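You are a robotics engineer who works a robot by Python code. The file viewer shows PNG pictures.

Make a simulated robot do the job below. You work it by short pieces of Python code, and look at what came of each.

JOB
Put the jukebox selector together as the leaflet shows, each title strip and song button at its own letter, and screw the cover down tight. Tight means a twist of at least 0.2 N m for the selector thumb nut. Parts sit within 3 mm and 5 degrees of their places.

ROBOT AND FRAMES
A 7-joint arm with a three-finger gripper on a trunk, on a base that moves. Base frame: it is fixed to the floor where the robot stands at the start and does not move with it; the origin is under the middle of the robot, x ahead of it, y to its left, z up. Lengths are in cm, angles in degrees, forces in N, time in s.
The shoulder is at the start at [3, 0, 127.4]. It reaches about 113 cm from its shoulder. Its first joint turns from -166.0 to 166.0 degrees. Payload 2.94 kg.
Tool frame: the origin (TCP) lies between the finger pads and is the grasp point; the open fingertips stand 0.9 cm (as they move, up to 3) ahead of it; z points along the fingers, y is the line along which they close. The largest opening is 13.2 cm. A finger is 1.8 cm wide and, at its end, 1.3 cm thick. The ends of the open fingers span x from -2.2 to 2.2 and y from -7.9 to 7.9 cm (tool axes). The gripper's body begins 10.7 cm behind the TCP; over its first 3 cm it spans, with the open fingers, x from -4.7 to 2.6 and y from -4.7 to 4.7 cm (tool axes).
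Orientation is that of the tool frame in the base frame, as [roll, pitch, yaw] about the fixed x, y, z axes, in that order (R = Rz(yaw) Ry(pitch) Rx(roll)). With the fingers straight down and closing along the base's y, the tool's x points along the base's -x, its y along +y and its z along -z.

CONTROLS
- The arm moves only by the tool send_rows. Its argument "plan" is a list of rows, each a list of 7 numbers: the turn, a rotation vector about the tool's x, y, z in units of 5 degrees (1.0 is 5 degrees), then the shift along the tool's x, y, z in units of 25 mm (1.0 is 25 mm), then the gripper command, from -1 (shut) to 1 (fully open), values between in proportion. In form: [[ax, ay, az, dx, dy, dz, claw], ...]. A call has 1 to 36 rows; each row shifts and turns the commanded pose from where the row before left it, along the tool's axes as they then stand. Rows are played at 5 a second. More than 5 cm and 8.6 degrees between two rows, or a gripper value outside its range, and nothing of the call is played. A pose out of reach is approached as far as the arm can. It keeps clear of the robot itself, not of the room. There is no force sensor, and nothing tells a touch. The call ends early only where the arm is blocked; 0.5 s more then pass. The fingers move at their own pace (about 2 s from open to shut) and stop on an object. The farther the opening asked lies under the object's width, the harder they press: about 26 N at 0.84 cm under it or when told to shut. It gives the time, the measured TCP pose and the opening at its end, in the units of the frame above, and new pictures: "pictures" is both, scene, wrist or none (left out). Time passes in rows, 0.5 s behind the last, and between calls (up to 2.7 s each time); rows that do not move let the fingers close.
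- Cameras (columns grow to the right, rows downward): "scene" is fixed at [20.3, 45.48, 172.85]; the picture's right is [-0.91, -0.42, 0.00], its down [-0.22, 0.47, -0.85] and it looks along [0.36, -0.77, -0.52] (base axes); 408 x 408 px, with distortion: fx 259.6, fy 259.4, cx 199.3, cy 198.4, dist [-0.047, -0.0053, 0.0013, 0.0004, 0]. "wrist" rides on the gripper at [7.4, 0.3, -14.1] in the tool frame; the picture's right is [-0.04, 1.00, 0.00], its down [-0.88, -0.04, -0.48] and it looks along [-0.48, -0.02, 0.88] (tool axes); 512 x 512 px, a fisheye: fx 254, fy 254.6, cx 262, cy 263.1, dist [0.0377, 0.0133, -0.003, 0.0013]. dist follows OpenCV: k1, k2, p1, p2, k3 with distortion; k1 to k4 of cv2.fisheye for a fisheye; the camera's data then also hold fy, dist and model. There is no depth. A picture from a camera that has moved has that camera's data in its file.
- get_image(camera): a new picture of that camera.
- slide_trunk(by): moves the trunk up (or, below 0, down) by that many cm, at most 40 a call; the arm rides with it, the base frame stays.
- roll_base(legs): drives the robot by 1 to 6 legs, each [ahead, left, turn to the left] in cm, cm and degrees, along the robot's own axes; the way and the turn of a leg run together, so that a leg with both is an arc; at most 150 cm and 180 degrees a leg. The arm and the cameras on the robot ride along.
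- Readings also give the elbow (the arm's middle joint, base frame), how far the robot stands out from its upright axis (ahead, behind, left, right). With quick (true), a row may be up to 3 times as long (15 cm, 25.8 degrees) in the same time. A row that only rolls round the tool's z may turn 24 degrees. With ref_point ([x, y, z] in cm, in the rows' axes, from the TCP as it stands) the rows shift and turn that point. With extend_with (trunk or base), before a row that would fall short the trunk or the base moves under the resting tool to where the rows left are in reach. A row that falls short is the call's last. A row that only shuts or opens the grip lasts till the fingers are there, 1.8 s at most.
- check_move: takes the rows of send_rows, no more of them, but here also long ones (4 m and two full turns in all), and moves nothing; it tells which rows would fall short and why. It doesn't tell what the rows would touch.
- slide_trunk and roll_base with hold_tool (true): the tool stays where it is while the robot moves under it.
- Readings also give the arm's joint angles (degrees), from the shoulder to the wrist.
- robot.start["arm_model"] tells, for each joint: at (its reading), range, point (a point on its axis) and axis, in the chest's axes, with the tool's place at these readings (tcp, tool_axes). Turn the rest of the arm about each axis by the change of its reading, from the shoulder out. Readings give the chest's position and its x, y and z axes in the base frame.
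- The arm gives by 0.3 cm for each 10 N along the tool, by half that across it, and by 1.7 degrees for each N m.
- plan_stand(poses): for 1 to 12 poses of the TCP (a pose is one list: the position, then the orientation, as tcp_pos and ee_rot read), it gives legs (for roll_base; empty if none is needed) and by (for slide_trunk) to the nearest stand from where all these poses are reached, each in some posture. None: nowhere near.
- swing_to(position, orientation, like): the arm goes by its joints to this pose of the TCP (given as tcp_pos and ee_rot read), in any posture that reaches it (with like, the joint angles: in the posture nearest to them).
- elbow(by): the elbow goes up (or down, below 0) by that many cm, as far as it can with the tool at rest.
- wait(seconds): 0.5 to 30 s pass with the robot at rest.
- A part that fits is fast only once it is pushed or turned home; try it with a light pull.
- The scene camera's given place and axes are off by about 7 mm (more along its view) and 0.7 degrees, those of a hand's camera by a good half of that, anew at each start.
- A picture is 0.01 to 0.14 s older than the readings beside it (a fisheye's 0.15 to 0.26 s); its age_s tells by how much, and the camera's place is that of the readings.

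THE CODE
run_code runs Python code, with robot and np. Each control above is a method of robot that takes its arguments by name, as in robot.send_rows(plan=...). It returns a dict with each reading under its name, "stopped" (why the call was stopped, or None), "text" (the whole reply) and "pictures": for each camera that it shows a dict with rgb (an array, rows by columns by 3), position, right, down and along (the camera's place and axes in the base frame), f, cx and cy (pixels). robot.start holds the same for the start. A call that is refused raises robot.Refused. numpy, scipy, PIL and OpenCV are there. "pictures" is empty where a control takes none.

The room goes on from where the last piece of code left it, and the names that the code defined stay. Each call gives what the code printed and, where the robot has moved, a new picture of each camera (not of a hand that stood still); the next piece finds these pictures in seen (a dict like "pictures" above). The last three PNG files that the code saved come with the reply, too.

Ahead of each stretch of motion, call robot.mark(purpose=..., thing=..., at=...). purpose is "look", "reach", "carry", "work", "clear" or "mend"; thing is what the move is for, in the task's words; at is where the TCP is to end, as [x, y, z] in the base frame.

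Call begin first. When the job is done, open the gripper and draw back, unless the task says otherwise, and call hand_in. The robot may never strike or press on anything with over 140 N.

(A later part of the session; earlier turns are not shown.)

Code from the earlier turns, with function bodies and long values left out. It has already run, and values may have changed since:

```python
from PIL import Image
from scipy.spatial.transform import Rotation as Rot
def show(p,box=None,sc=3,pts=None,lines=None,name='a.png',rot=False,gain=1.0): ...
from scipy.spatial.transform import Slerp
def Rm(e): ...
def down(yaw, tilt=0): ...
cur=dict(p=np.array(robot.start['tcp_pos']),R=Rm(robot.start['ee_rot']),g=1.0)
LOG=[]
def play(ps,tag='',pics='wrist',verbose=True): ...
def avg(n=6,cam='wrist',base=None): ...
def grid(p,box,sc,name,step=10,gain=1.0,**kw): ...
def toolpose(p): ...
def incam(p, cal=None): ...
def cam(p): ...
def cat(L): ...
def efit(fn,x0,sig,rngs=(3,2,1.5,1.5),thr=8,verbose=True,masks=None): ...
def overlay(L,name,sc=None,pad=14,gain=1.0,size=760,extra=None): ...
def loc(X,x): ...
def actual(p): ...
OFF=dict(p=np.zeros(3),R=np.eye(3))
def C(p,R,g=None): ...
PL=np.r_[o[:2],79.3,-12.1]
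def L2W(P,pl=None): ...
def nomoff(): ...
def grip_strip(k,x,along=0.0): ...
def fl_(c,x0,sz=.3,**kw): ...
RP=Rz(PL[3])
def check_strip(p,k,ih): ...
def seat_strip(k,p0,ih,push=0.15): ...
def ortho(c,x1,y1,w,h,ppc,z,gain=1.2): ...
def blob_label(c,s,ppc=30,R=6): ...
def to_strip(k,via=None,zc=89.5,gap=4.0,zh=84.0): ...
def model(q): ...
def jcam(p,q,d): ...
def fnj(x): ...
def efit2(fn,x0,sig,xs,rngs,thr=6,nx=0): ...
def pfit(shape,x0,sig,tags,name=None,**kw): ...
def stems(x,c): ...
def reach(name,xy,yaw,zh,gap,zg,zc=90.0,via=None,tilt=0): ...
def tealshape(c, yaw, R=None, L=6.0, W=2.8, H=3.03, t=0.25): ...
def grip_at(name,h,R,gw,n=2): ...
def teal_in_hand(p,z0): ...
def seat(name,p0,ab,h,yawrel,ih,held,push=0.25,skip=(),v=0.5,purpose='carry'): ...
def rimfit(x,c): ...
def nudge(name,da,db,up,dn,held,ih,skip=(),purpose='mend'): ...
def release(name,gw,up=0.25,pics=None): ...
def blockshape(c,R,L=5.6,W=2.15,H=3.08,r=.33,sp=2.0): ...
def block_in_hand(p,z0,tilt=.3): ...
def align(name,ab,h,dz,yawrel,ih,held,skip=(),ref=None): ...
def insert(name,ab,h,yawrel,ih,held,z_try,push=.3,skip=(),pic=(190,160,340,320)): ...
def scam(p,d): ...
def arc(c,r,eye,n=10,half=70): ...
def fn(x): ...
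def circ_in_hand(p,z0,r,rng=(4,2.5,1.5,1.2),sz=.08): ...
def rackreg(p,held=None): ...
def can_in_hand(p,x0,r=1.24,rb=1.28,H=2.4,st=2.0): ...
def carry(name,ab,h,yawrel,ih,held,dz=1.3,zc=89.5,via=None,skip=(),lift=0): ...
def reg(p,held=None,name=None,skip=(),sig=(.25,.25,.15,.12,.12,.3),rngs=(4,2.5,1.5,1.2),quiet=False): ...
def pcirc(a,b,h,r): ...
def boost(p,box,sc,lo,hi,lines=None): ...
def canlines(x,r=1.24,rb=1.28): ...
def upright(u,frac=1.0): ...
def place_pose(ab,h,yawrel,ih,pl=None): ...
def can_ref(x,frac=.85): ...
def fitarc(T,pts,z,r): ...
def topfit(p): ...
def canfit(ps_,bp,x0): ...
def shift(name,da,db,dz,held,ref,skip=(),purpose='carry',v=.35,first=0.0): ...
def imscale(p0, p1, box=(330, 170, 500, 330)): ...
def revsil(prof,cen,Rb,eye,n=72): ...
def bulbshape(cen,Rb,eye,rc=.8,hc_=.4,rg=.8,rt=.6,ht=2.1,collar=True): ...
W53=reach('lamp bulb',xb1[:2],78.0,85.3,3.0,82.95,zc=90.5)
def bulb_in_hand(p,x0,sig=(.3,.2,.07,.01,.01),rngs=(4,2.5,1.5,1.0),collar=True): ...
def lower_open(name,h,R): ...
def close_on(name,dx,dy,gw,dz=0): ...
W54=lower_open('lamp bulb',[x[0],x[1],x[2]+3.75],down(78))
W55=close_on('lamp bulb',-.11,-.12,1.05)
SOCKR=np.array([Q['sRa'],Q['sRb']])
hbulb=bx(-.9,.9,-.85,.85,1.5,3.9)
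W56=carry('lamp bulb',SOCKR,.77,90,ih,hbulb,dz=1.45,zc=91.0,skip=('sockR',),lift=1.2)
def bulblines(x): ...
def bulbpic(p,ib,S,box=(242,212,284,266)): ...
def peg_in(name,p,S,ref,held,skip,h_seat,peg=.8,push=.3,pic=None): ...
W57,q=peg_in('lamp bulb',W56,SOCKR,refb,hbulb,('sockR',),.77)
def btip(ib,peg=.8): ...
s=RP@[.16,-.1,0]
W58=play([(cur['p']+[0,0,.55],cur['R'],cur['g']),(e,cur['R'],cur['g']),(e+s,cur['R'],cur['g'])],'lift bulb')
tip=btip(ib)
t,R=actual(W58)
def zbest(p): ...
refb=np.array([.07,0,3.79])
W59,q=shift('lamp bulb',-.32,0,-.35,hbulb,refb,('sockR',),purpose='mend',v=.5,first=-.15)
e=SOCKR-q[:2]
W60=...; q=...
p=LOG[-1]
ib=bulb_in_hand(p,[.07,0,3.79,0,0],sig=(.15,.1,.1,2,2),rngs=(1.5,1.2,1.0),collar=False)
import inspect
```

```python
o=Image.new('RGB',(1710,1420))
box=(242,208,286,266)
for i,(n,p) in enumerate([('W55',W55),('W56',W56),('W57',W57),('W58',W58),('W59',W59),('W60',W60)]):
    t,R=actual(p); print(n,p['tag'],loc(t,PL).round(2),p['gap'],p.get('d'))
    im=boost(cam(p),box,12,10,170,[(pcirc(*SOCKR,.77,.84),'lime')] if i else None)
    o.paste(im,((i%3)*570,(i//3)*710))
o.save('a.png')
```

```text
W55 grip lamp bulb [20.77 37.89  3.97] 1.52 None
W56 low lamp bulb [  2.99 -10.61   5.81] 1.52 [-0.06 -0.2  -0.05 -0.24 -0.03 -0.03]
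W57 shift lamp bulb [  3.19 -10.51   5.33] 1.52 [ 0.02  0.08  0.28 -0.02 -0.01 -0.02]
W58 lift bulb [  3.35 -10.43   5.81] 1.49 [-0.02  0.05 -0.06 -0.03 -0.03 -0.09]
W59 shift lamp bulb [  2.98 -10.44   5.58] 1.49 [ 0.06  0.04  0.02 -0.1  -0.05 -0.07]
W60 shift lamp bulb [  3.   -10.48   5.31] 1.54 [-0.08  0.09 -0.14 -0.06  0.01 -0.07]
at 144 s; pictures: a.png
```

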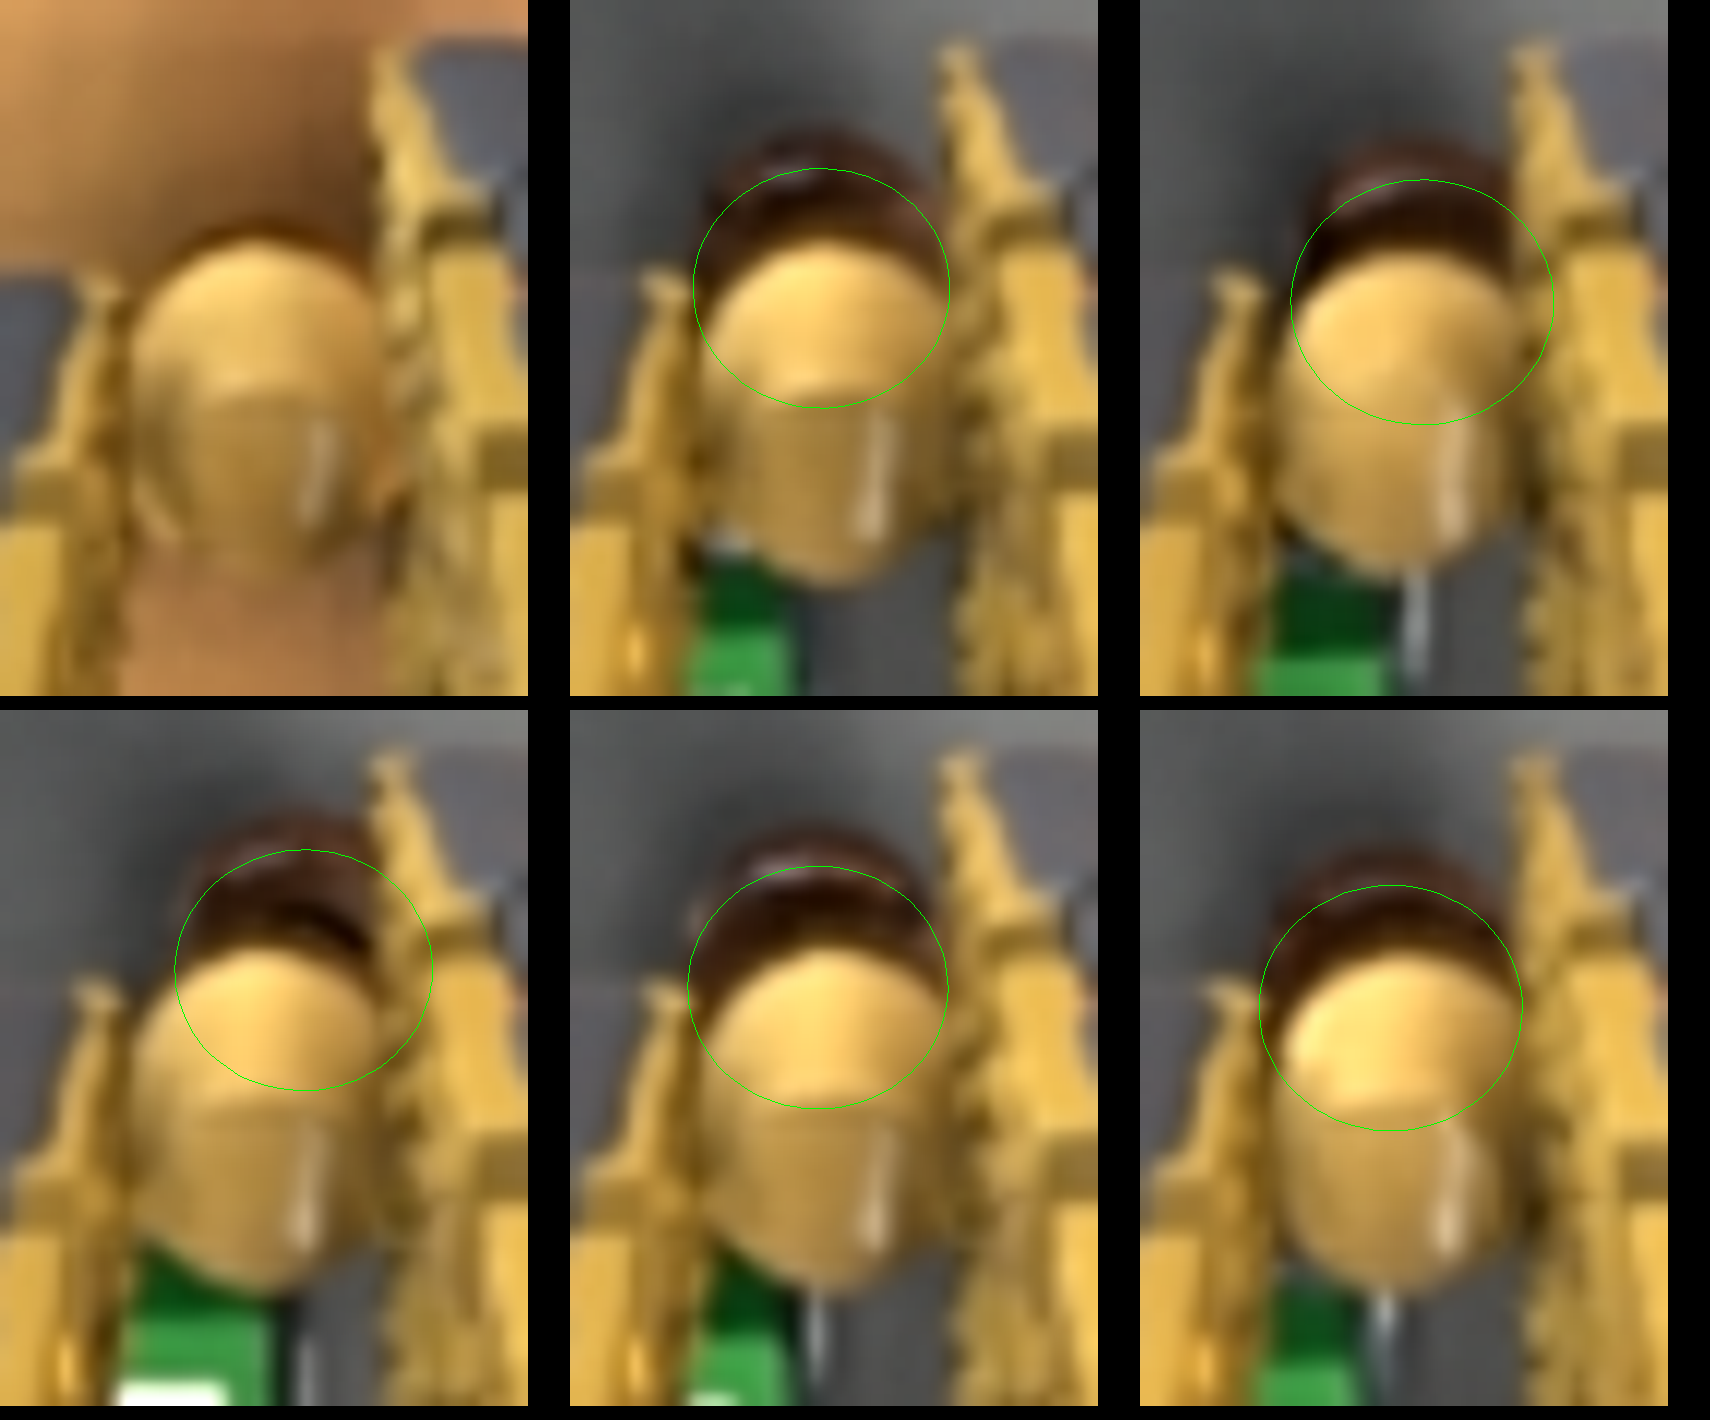

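```python
for i,l in enumerate(LOG): print(i,l['tag'],np.round(l['tcp'],1),end=' | ')
print()
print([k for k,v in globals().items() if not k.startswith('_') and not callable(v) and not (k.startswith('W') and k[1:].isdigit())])
import os; print(sorted(os.listdir('.')))
```

```text
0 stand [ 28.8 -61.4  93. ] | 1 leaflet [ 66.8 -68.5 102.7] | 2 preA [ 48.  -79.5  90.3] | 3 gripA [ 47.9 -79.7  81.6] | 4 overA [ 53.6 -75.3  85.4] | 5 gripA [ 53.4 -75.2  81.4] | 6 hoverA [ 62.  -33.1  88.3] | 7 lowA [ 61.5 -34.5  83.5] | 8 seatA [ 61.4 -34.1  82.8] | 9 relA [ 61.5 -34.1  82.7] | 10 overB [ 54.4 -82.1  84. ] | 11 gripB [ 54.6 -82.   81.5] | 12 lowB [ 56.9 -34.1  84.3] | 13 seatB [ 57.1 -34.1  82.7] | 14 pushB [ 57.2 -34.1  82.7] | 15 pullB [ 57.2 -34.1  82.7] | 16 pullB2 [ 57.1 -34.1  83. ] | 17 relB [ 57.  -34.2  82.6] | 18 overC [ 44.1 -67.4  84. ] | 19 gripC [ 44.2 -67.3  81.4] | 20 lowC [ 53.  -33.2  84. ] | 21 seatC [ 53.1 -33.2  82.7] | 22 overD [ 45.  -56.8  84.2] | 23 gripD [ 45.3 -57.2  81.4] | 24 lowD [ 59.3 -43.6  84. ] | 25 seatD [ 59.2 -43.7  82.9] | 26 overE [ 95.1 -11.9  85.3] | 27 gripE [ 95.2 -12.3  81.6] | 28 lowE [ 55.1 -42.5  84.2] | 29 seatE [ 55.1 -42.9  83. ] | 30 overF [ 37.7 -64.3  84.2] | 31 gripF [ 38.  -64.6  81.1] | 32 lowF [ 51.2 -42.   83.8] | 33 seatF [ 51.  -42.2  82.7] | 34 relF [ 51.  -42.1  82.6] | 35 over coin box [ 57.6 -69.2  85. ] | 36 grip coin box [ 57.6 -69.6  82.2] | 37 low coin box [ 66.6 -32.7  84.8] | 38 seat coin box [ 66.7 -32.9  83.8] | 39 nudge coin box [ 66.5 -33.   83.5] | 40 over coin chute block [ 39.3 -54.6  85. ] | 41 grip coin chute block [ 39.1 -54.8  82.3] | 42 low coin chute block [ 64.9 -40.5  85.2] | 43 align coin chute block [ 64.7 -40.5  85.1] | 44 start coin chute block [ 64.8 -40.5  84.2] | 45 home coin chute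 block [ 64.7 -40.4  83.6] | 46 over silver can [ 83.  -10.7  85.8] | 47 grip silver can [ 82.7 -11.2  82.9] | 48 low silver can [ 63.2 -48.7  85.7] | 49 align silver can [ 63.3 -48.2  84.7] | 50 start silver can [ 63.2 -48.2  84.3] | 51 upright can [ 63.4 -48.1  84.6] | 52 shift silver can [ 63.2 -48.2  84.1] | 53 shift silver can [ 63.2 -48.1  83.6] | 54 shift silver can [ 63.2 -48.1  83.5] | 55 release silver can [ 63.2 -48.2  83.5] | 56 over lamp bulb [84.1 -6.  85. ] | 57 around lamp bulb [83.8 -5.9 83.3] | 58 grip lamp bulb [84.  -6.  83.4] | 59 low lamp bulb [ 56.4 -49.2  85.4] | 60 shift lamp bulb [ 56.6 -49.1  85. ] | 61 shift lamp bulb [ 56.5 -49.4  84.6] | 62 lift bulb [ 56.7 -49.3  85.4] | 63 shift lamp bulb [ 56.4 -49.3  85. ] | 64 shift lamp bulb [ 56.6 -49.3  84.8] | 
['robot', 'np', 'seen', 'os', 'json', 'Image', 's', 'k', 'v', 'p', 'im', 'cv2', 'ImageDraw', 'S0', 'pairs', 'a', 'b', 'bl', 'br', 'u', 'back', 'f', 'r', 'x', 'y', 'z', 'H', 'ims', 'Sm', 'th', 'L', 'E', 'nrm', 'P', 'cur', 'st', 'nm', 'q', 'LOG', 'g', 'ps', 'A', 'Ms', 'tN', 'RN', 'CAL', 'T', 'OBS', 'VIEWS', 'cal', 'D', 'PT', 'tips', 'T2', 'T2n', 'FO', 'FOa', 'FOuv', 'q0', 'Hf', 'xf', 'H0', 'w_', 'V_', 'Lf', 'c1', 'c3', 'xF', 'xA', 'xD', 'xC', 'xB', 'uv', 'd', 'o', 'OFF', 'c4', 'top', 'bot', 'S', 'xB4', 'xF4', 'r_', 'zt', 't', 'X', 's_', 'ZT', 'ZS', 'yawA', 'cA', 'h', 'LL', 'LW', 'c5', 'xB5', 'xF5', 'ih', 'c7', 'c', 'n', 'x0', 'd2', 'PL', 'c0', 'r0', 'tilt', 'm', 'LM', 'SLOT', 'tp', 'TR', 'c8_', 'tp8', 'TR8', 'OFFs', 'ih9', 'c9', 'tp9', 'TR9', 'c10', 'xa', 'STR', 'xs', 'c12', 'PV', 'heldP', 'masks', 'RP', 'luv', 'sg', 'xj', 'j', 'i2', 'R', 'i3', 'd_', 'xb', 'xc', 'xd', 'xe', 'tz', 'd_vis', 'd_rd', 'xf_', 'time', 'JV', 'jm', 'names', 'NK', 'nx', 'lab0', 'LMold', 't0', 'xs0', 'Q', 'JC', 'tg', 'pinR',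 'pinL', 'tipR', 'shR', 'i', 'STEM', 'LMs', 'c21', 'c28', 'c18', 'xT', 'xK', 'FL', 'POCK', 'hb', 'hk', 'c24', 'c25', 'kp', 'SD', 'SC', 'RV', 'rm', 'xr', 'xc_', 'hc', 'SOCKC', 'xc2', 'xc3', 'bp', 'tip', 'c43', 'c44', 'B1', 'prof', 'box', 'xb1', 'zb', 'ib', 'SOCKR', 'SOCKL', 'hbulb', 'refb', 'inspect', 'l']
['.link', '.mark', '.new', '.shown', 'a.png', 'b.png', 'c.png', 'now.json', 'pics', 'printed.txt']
at 144 s; pictures: none, as the robot has not moved
```

```python
grid(LOG[1],(0,0,512,512),2.5,'a.png',step=20)
grid(LOG[35],(0,0,512,512),2.5,'b.png',step=20)
```

```text
at 144 s; pictures: a.png, b.png
```

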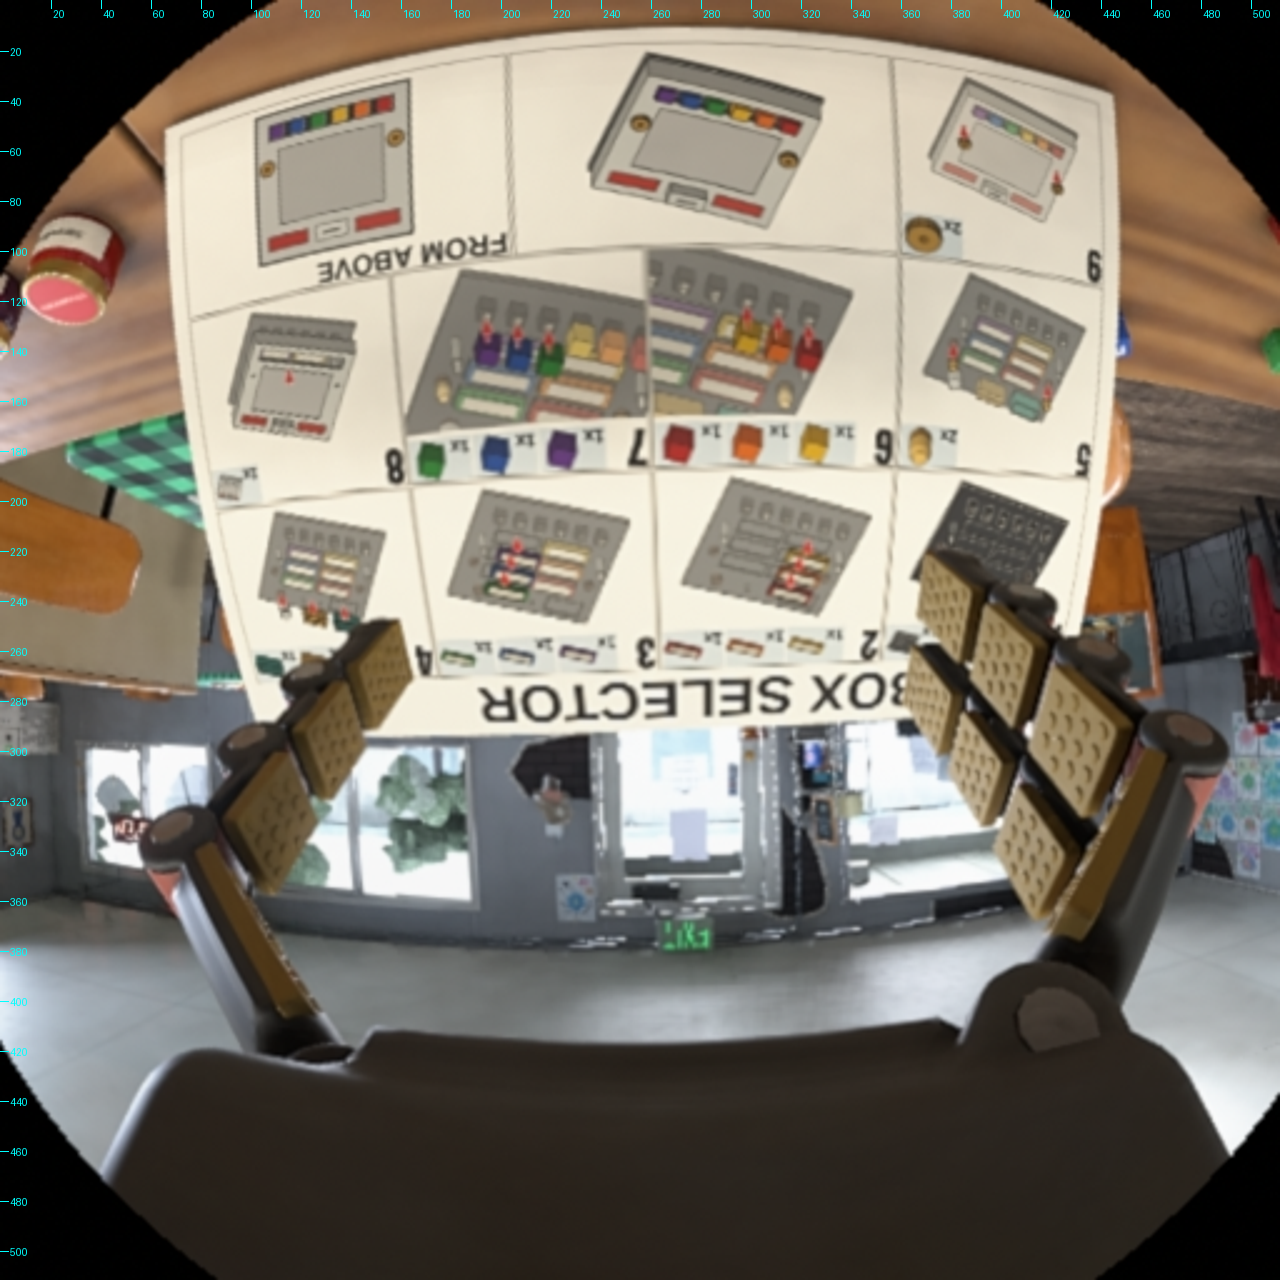

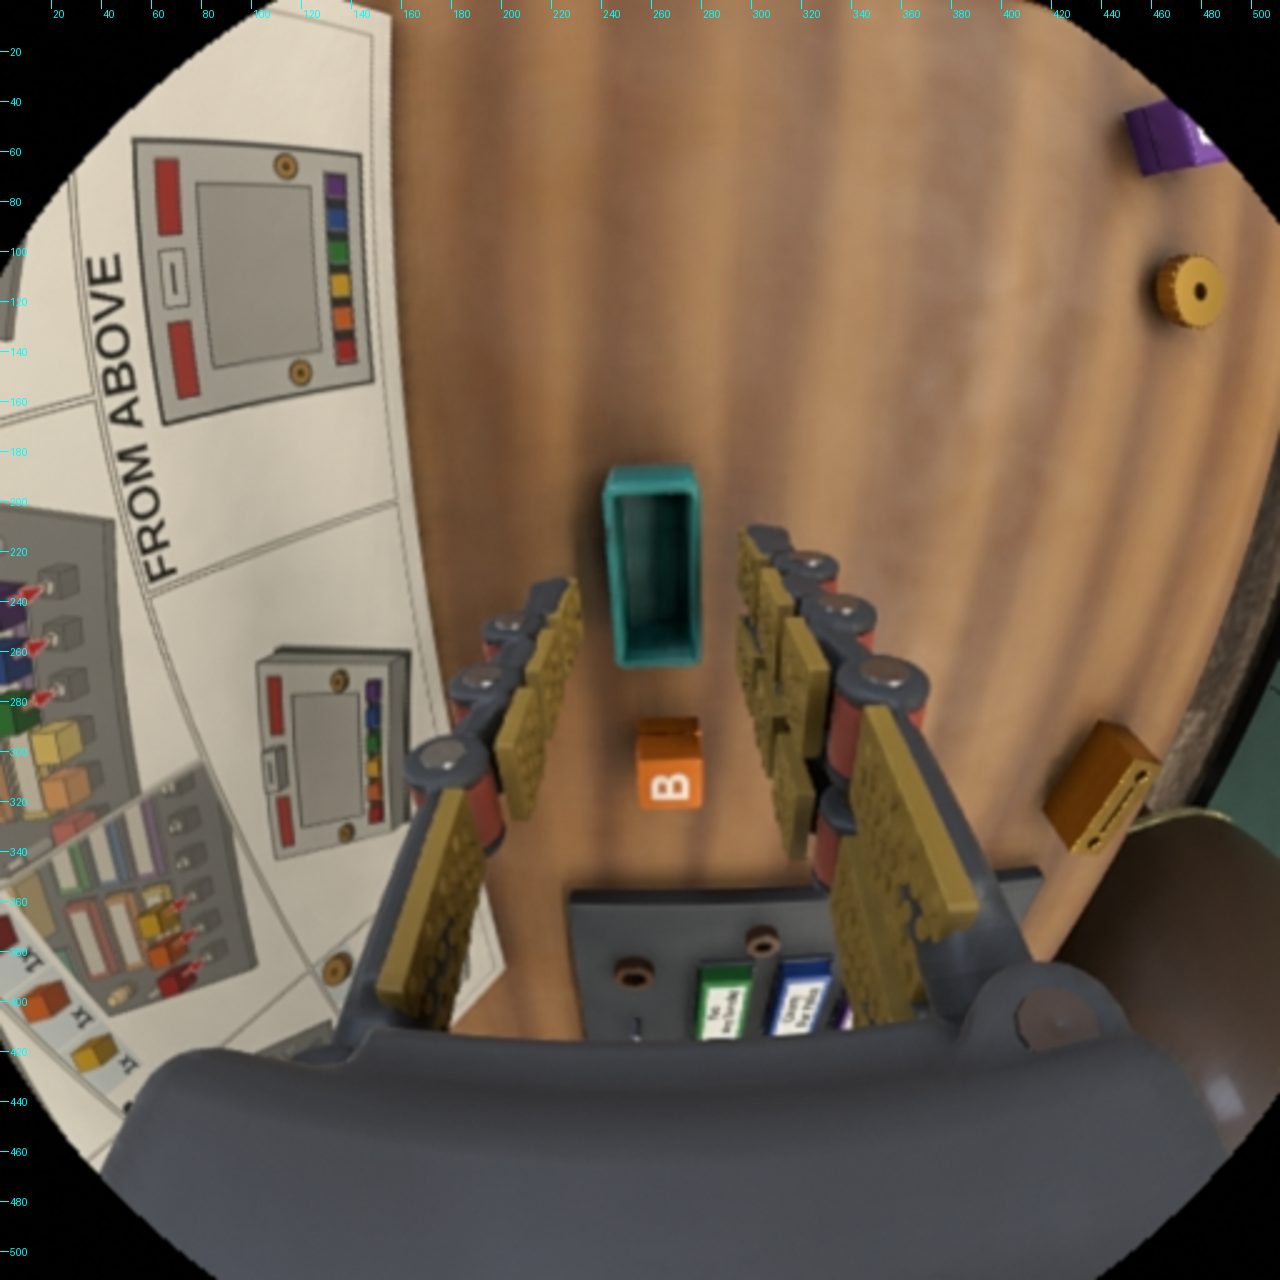

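```python
o=Image.new('RGB',(1800,900))
o.paste(show(LOG[1],(355,165,385,195),16,name=None).rotate(180),(0,0))
o.paste(show(LOG[1],(360,105,440,175),9,name=None).rotate(180),(500,0))
o.paste(show(LOG[1],(162,130,202,175),12,name=None).rotate(180),(1250,0))
o.paste(show(LOG[1],(298,145,328,170),14,name=None).rotate(180),(0,500))
o.save('a.png')
grid(W53,(200,170,330,300),8,'b.png',gain=1.3)
grid(W54,(200,170,330,300),8,'c.png',gain=1.3)
```

```text
at 144 s; pictures: a.png, b.png, c.png
```

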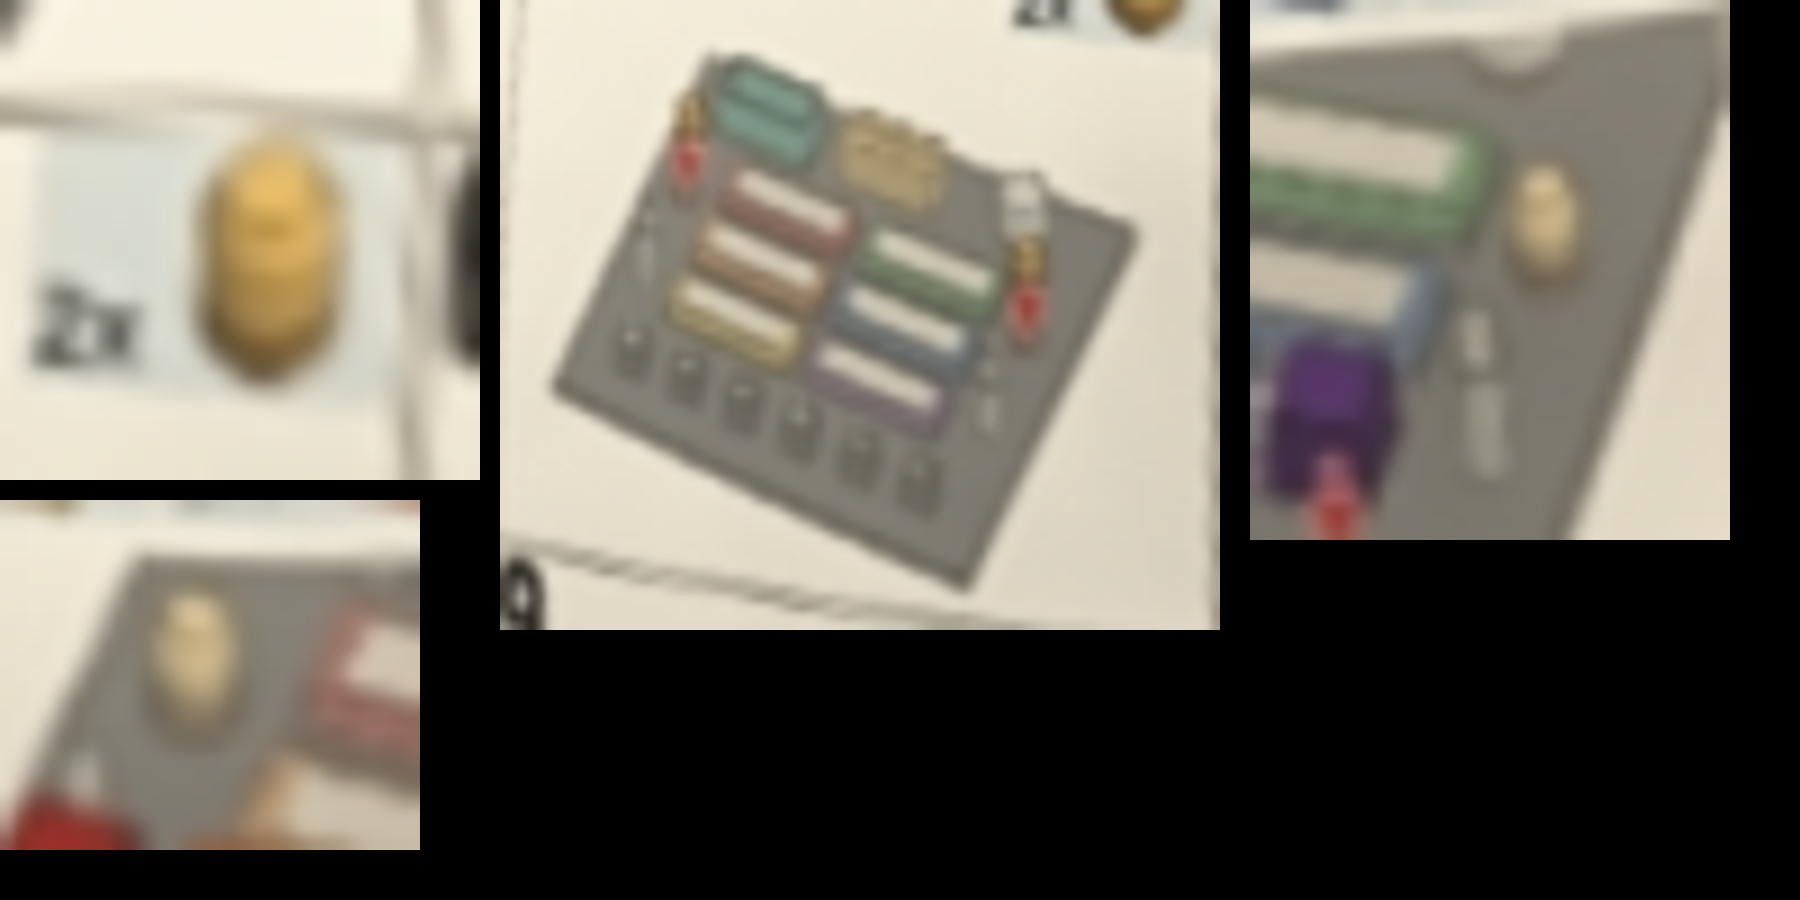

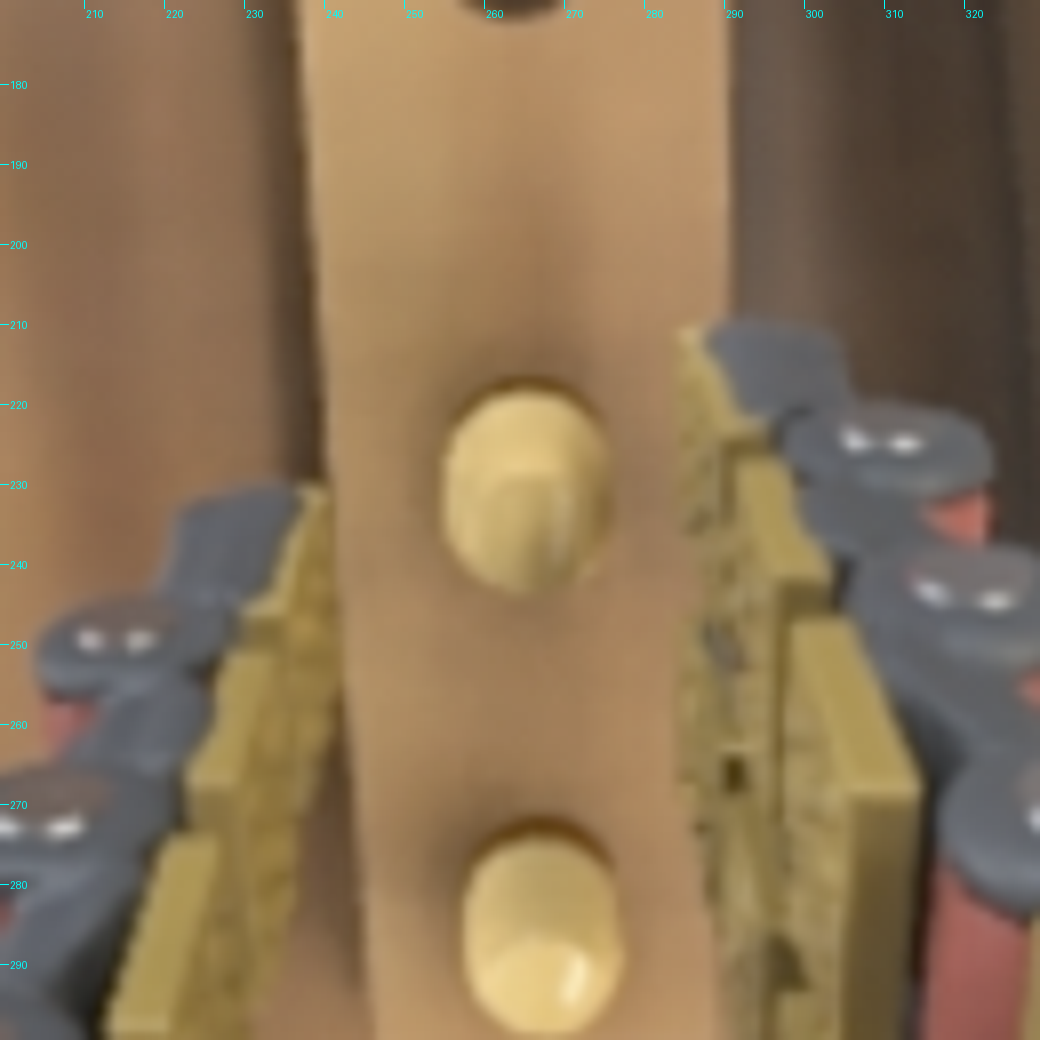

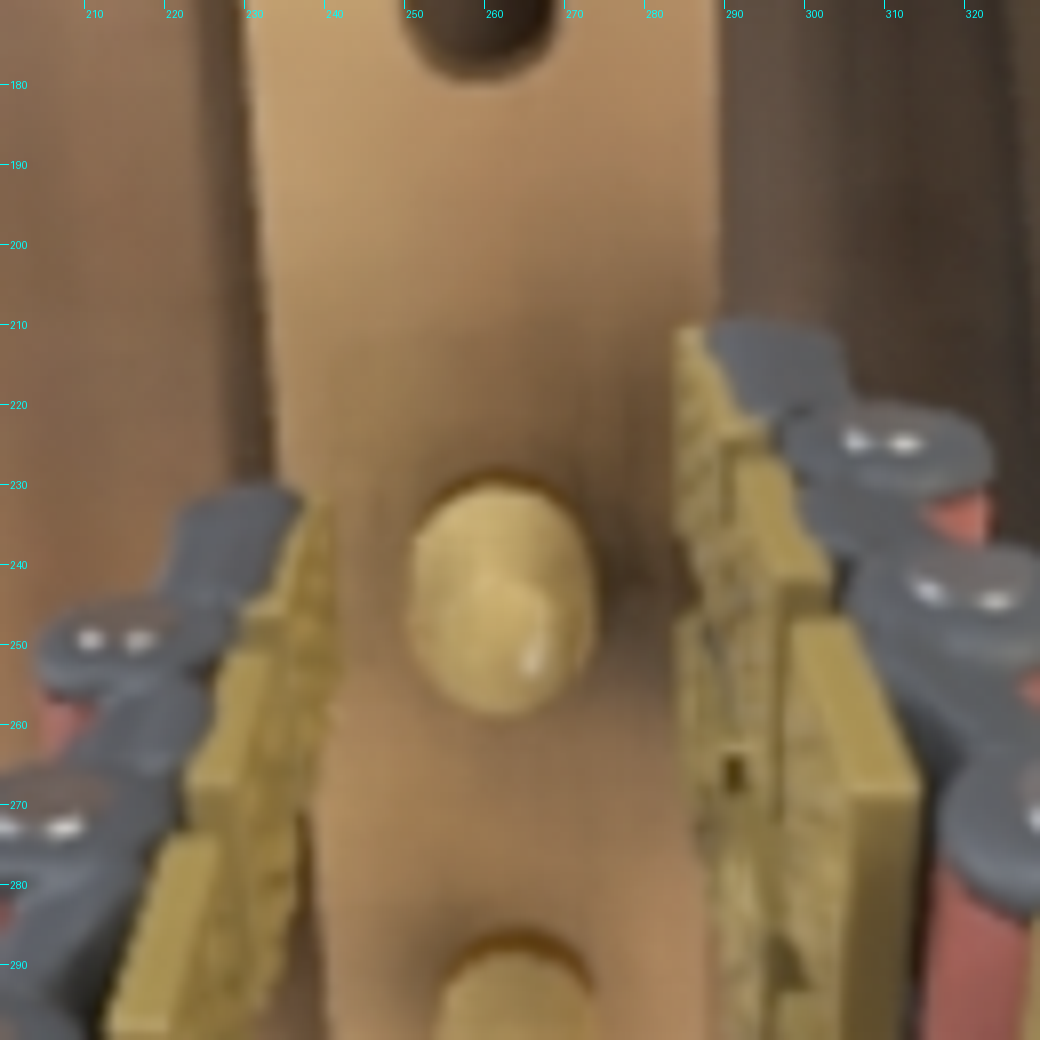

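```python
def wiggle(name,da,db,up,z0,z1,r,held,ref,skip=(),n=6,purpose='mend'):
    p0=cur['p'].copy(); s=RP@[da,db,0]; robot.mark(purpose=purpose,thing=name,at=(cur['mp']+s+[0,0,z1]).tolist())
    P=([p0+[0,0,up],p0+s+[0,0,up]] if up else [])+[p0+s+[0,0,z0]]
    for i in range(n):
        t=2*np.pi*i/n; P.append(p0+s+RP@[r*np.cos(t),r*np.sin(t),z0+(z1-z0)*(i+1)/n])
    P.append(p0+s+[0,0,z1])
    p=play([(q,cur['R'],cur['g']) for q in P],'wiggle '+name); avg(6,base=p)
    reg(p,held,skip=skip); t,R=actual(p); q=loc(t+R@ref,PL); print('ref in plate',q,'OFF',OFF['p']); return p,q
W61,q=wiggle('lamp bulb',.10,.08,.6,.28,0.0,.16,hbulb,refb,skip=('sockR',))
ib=bulb_in_hand(W61,[.07,.05,3.79,0,0],sig=(.2,.2,.1,4,4)); bulbpic(W61,ib,SOCKR)
```

```text
wiggle lamp bulb rows 10 t 146.1 tcp [ 56.59 -49.41  84.62] err [-0.14 -0.03  0.71] rot err [-0.25  0.26  0.1 ] gap 1.56 J [45.3, 17.4, 38.6, 91.5, -0.4, 32.4, -123.0]
fit [ 0.09 -0.1  -0.04  0.01  0.07 -0.07] sd [0.02 0.01 0.02 0.06 0.07 0.06] n 141 med px 0.17
tcp in plate [  3.16 -10.51   5.17] yaw 89.84 tilt [0.14 0.15]
ref in plate [  3.15 -10.59   1.38] OFF [ 0.02 -0.09 -0.7 ]
fit [-0.02  0.21  3.82 -8.55 -0.95] sd [0.03 0.02 0.08 0.64 0.65] n 46 med px 0.3
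at 146 s; pictures: scene, wrist, b.png
```

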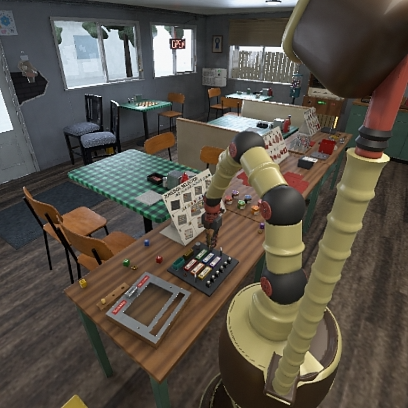

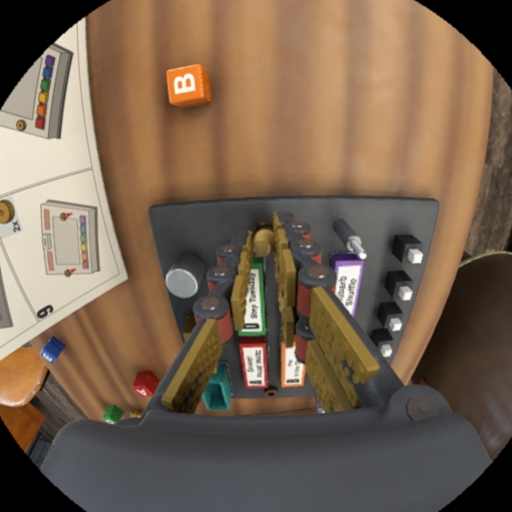

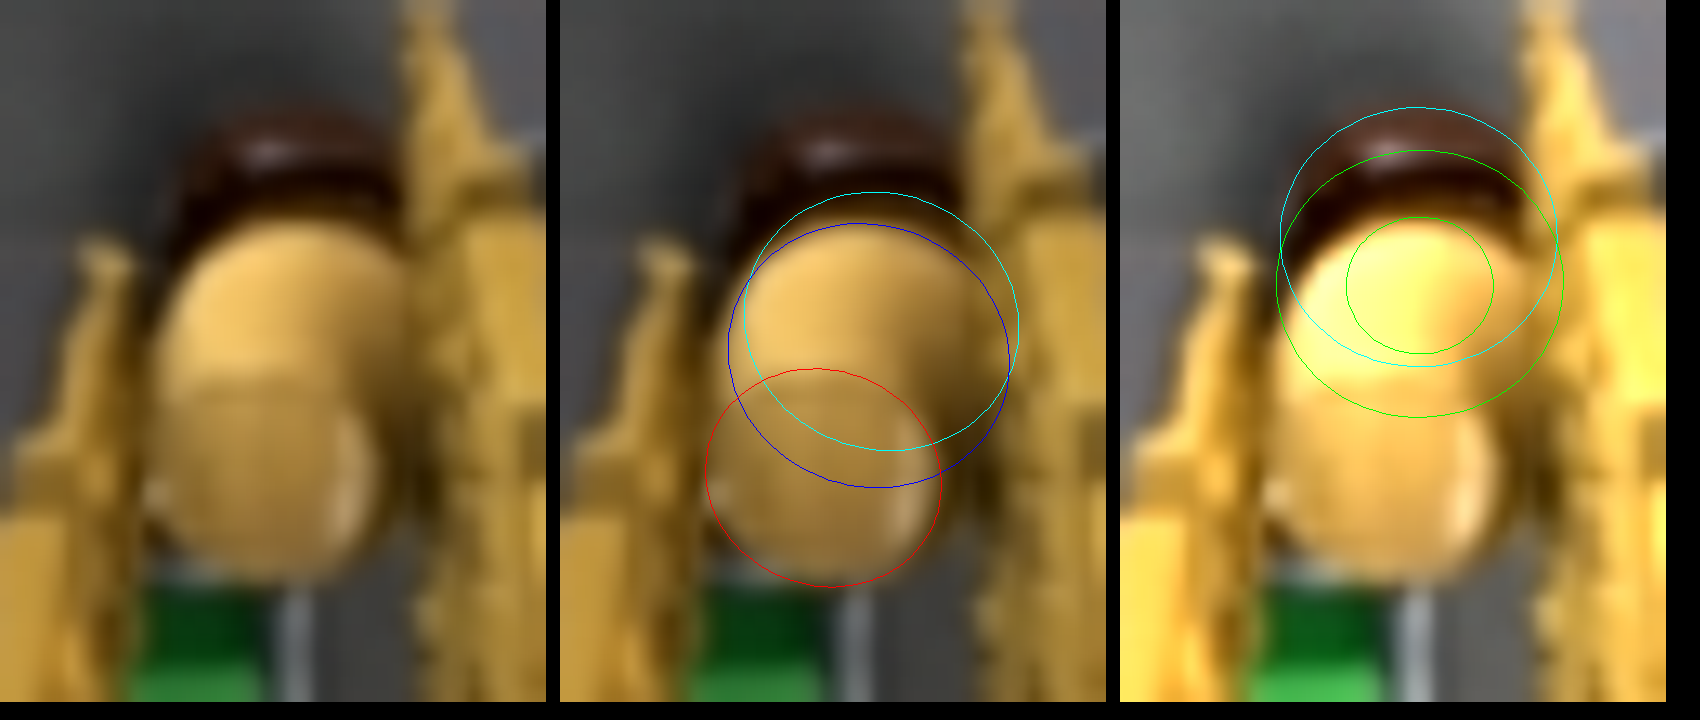

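```python
W62,q=shift('lamp bulb',0,0,.85,hbulb,refb,skip=('sockR',),purpose='mend',v=.45)
ib=bulb_in_hand(W62,[.07,.05,3.79,0,0],sig=(.2,.2,.1,4,4)); bulbpic(W62,ib,SOCKR)
t,R=actual(W62); print('tip',loc(t+R@btip(ib),PL))
```

```text
shift lamp bulb rows 2 t 147.0 tcp [ 56.52 -49.05  85.15] err [-0.21  0.33  0.39] rot err [-0.04  0.31  0.1 ] gap 1.51 J [45.2, 16.6, 38.6, 92.1, -0.2, 32.8, -123.1]
fit [-0.01  0.04 -0.09 -0.15 -0.03 -0.11] sd [0.02 0.01 0.02 0.06 0.07 0.06] n 141 med px 0.17
tcp in plate [  3.01 -10.18   5.46] yaw 89.84 tilt [0.18 0.07]
ref in plate [  3.   -10.26   1.67] lag [ 0.08 -0.35  0.56]
fit [ 0.01  0.19  3.83 -7.96 -0.32] sd [0.03 0.02 0.08 0.63 0.71] n 46 med px 0.32
tip [  2.7  -10.19   0.84]
at 147 s; pictures: scene, wrist, b.png
```

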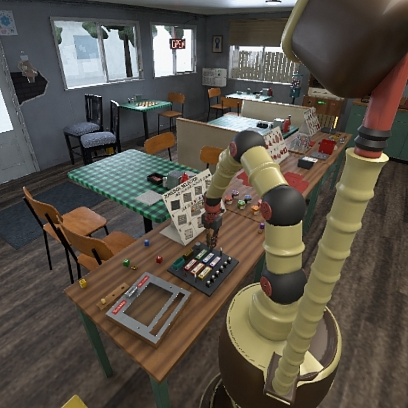

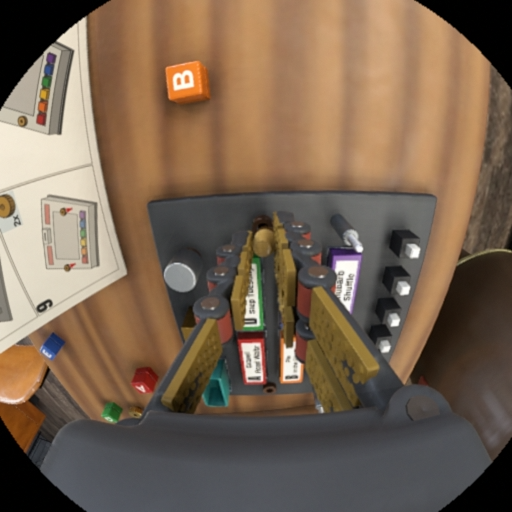

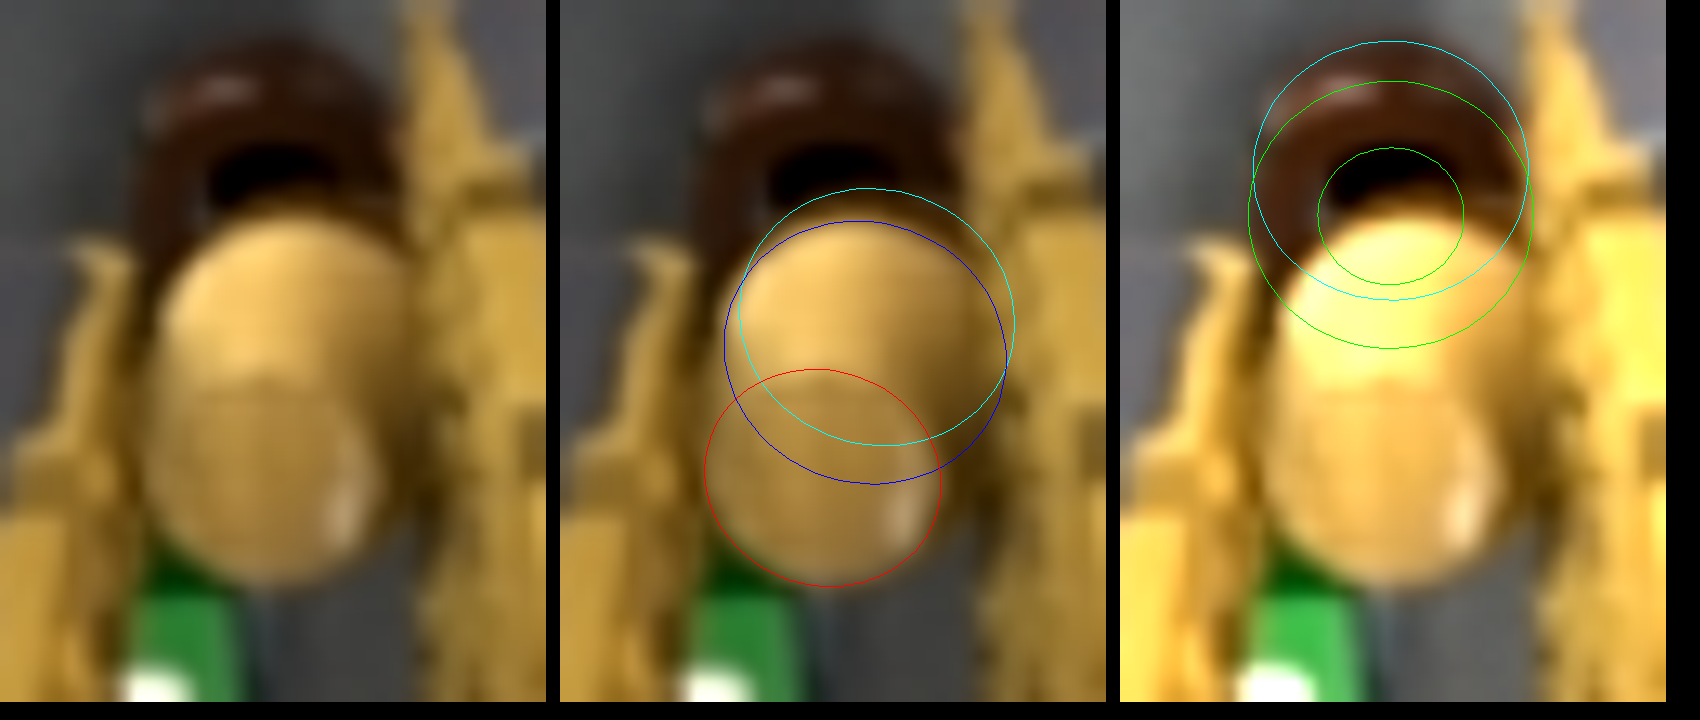

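```python
ib=bulb_in_hand(W62,[.0,.15,3.79,-7,0],sig=(.1,.2,.05,4,2))
ub=Rm([ib[3],ib[4],0])[:,2]; tipb=btip(ib,.75)
Rb=down(PL[3]+90)@upright(ub,.9).T.T
print('axis in world',Rb@ub, 'alt',(down(PL[3]+90)@upright(ub,.9).T)@ub)
def tip_pose(S,h,R,ref): return L2W([S[0],S[1],h])-R@ref
nomoff(); print(OFF)
OFF['p']=np.array([.08,-.2,-.3])
tp=tip_pose(SOCKR,.77+.45,Rb,tipb); print(tp,cur['p'],loc(tp,PL))
```

```text
fit [-0.    0.19  3.8  -8.04 -0.87] sd [0.02 0.02 0.05 0.63 0.67] n 46 med px 0.35
axis in world [-0.01  0.   -1.  ] alt [-0.25  0.08 -0.96]
{'p': array([ 0.  , -0.15, -0.2 ]), 'R': array([[1., 0., 0.],
       [0., 1., 0.],
       [0., 0., 1.]])}
[ 56.34 -49.16  85.21] [ 56.73 -49.38  84.76] [  2.77 -10.45   5.77]
at 147 s; pictures: none, as the robot has not moved
```

```python
robot.mark(purpose='mend',thing='lamp bulb',at=tp.tolist())
g=cur['g']; Rh=Slerp([0,1],Rot.from_matrix([cur['R'],OFF['R']@Rb]))(.5).as_matrix()
ps=[(cur['p']+[0,0,.7],Rh,g),C(tp+[0,0,.9],Rb,g),C(tp+[0,0,.45],Rb,g),C(tp,Rb,g)]
W63=play(ps,'upright bulb'); avg(6,base=W63); reg(W63,hbulb,skip=('sockR',))
ib=bulb_in_hand(W63,ib,sig=(.1,.2,.05,4,2)); bulbpic(W63,ib,SOCKR)
t,R=actual(W63); print('tip',loc(t+R@btip(ib,.75),PL),'axis',R@Rm([ib[3],ib[4],0])[:,2],OFF['p'])
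```

```text
upright bulb rows 4 t 148.2 tcp [ 56.25 -49.22  85.16] err [-0.17  0.14  0.25] rot err [ 0.16 -0.09 -0.05] gap 1.51 J [47.3, 12.6, 41.4, 95.7, 8.8, 24.3, -133.1]
fit [-0.   -0.07 -0.1  -0.08 -0.05 -0.08] sd [0.02 0.01 0.02 0.06 0.07 0.05] n 140 med px 0.19
tcp in plate [  2.84 -10.38   5.72] yaw 89.82 tilt [-7.21  0.64]
fit [  0.04   0.27   3.8  -10.18   0.97] sd [0.02 0.02 0.05 0.75 0.63] n 46 med px 0.43
tip [  3.01 -10.48   1.17] axis [-0.06 -0.02 -1.  ] [-0.01 -0.26 -0.25]
at 148 s; pictures: scene, wrist, b.png
```

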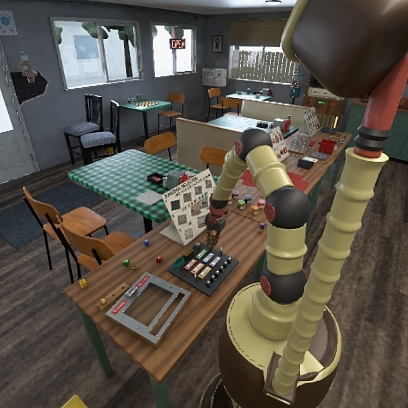

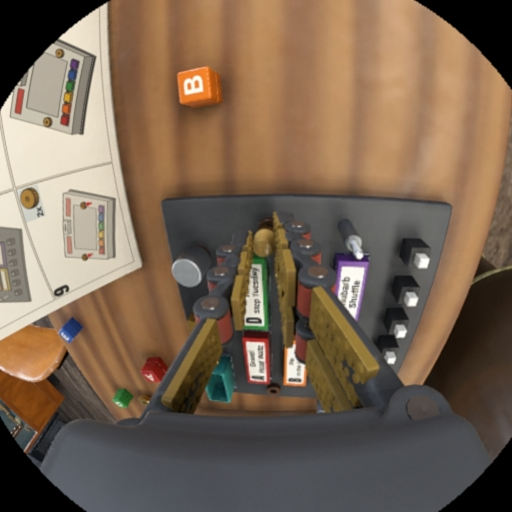

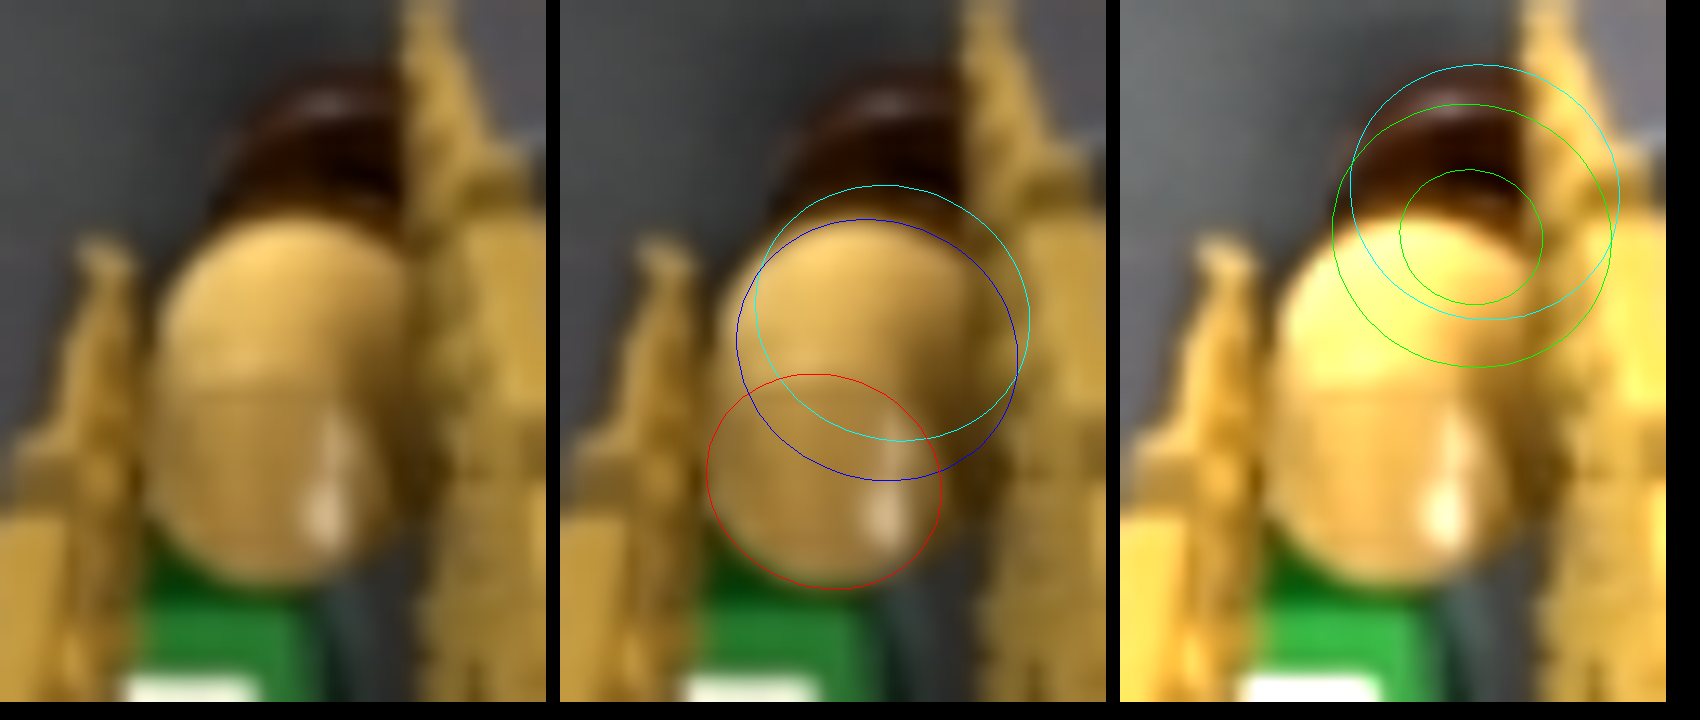

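```python
def bulb2(x,eye):
    Rb_=Rm([x[3],x[4],0])@np.diag([1.,-1,-1]); cen=x[:3]; e=Rb_.T@(eye-cen); a0=np.arctan2(e[1],e[0])
    def ar(z,r,lo,hi,n):
        t=a0+np.radians(np.linspace(lo,hi,n)); return np.c_[r*np.cos(t),r*np.sin(t),0*t+z],np.c_[-np.sin(t),np.cos(t),0*t]
    P,Tn=cat([ar(.52,x[5],-45,70,20),ar(2.16,x[6],120,240,14)])
    return P@Rb_.T+cen,Tn@Rb_.T
LL_=[]
for n,p in (('W56',W56),('W58',W58),('W59',W59),('W60',W60),('W61',W61),('W62',W62),('W63',W63)):
    T=incam(p); x=efit(lambda x:[(T,)+bulb2(x,T['position'])],[0,.1,3.79,-3,0,.79,.62],[.1,.2,.02,6,3,.03,.04],rngs=(2.5,1.5,1,1),thr=3,verbose=False)
    t,R=actual(p); print(n,x.round(2),'tip',loc(t+R@btip(x,.75),PL)); LL_+=efit.last
overlay(LL_[2:],'a.png',sc=10,pad=6,gain=1.2)
```

```text
W56 [ 0.06  0.08  3.79 -6.68 -1.86  0.77  0.65] tip [  2.82 -10.65   1.27]
W58 [ 0.08  0.07  3.79 -3.92 -1.76  0.78  0.63] tip [  3.21 -10.49   1.27]
W59 [ 0.08  0.06  3.79 -3.98 -1.12  0.78  0.59] tip [  2.85 -10.51   1.04]
W60 [ 0.05  0.09  3.79 -4.22 -0.15  0.79  0.58] tip [  2.84 -10.54   0.77]
W61 [ 0.02  0.17  3.79 -7.32 -1.16  0.77  0.62] tip [  2.88 -10.52   0.63]
W62 [ 0.03  0.16  3.79 -7.2  -0.24  0.79  0.6 ] tip [  2.74 -10.21   0.93]
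W63 [ 0.01  0.18  3.79 -7.92 -0.69  0.8   0.6 ] tip [  3.13 -10.43   1.19]
at 148 s; pictures: a.png
```

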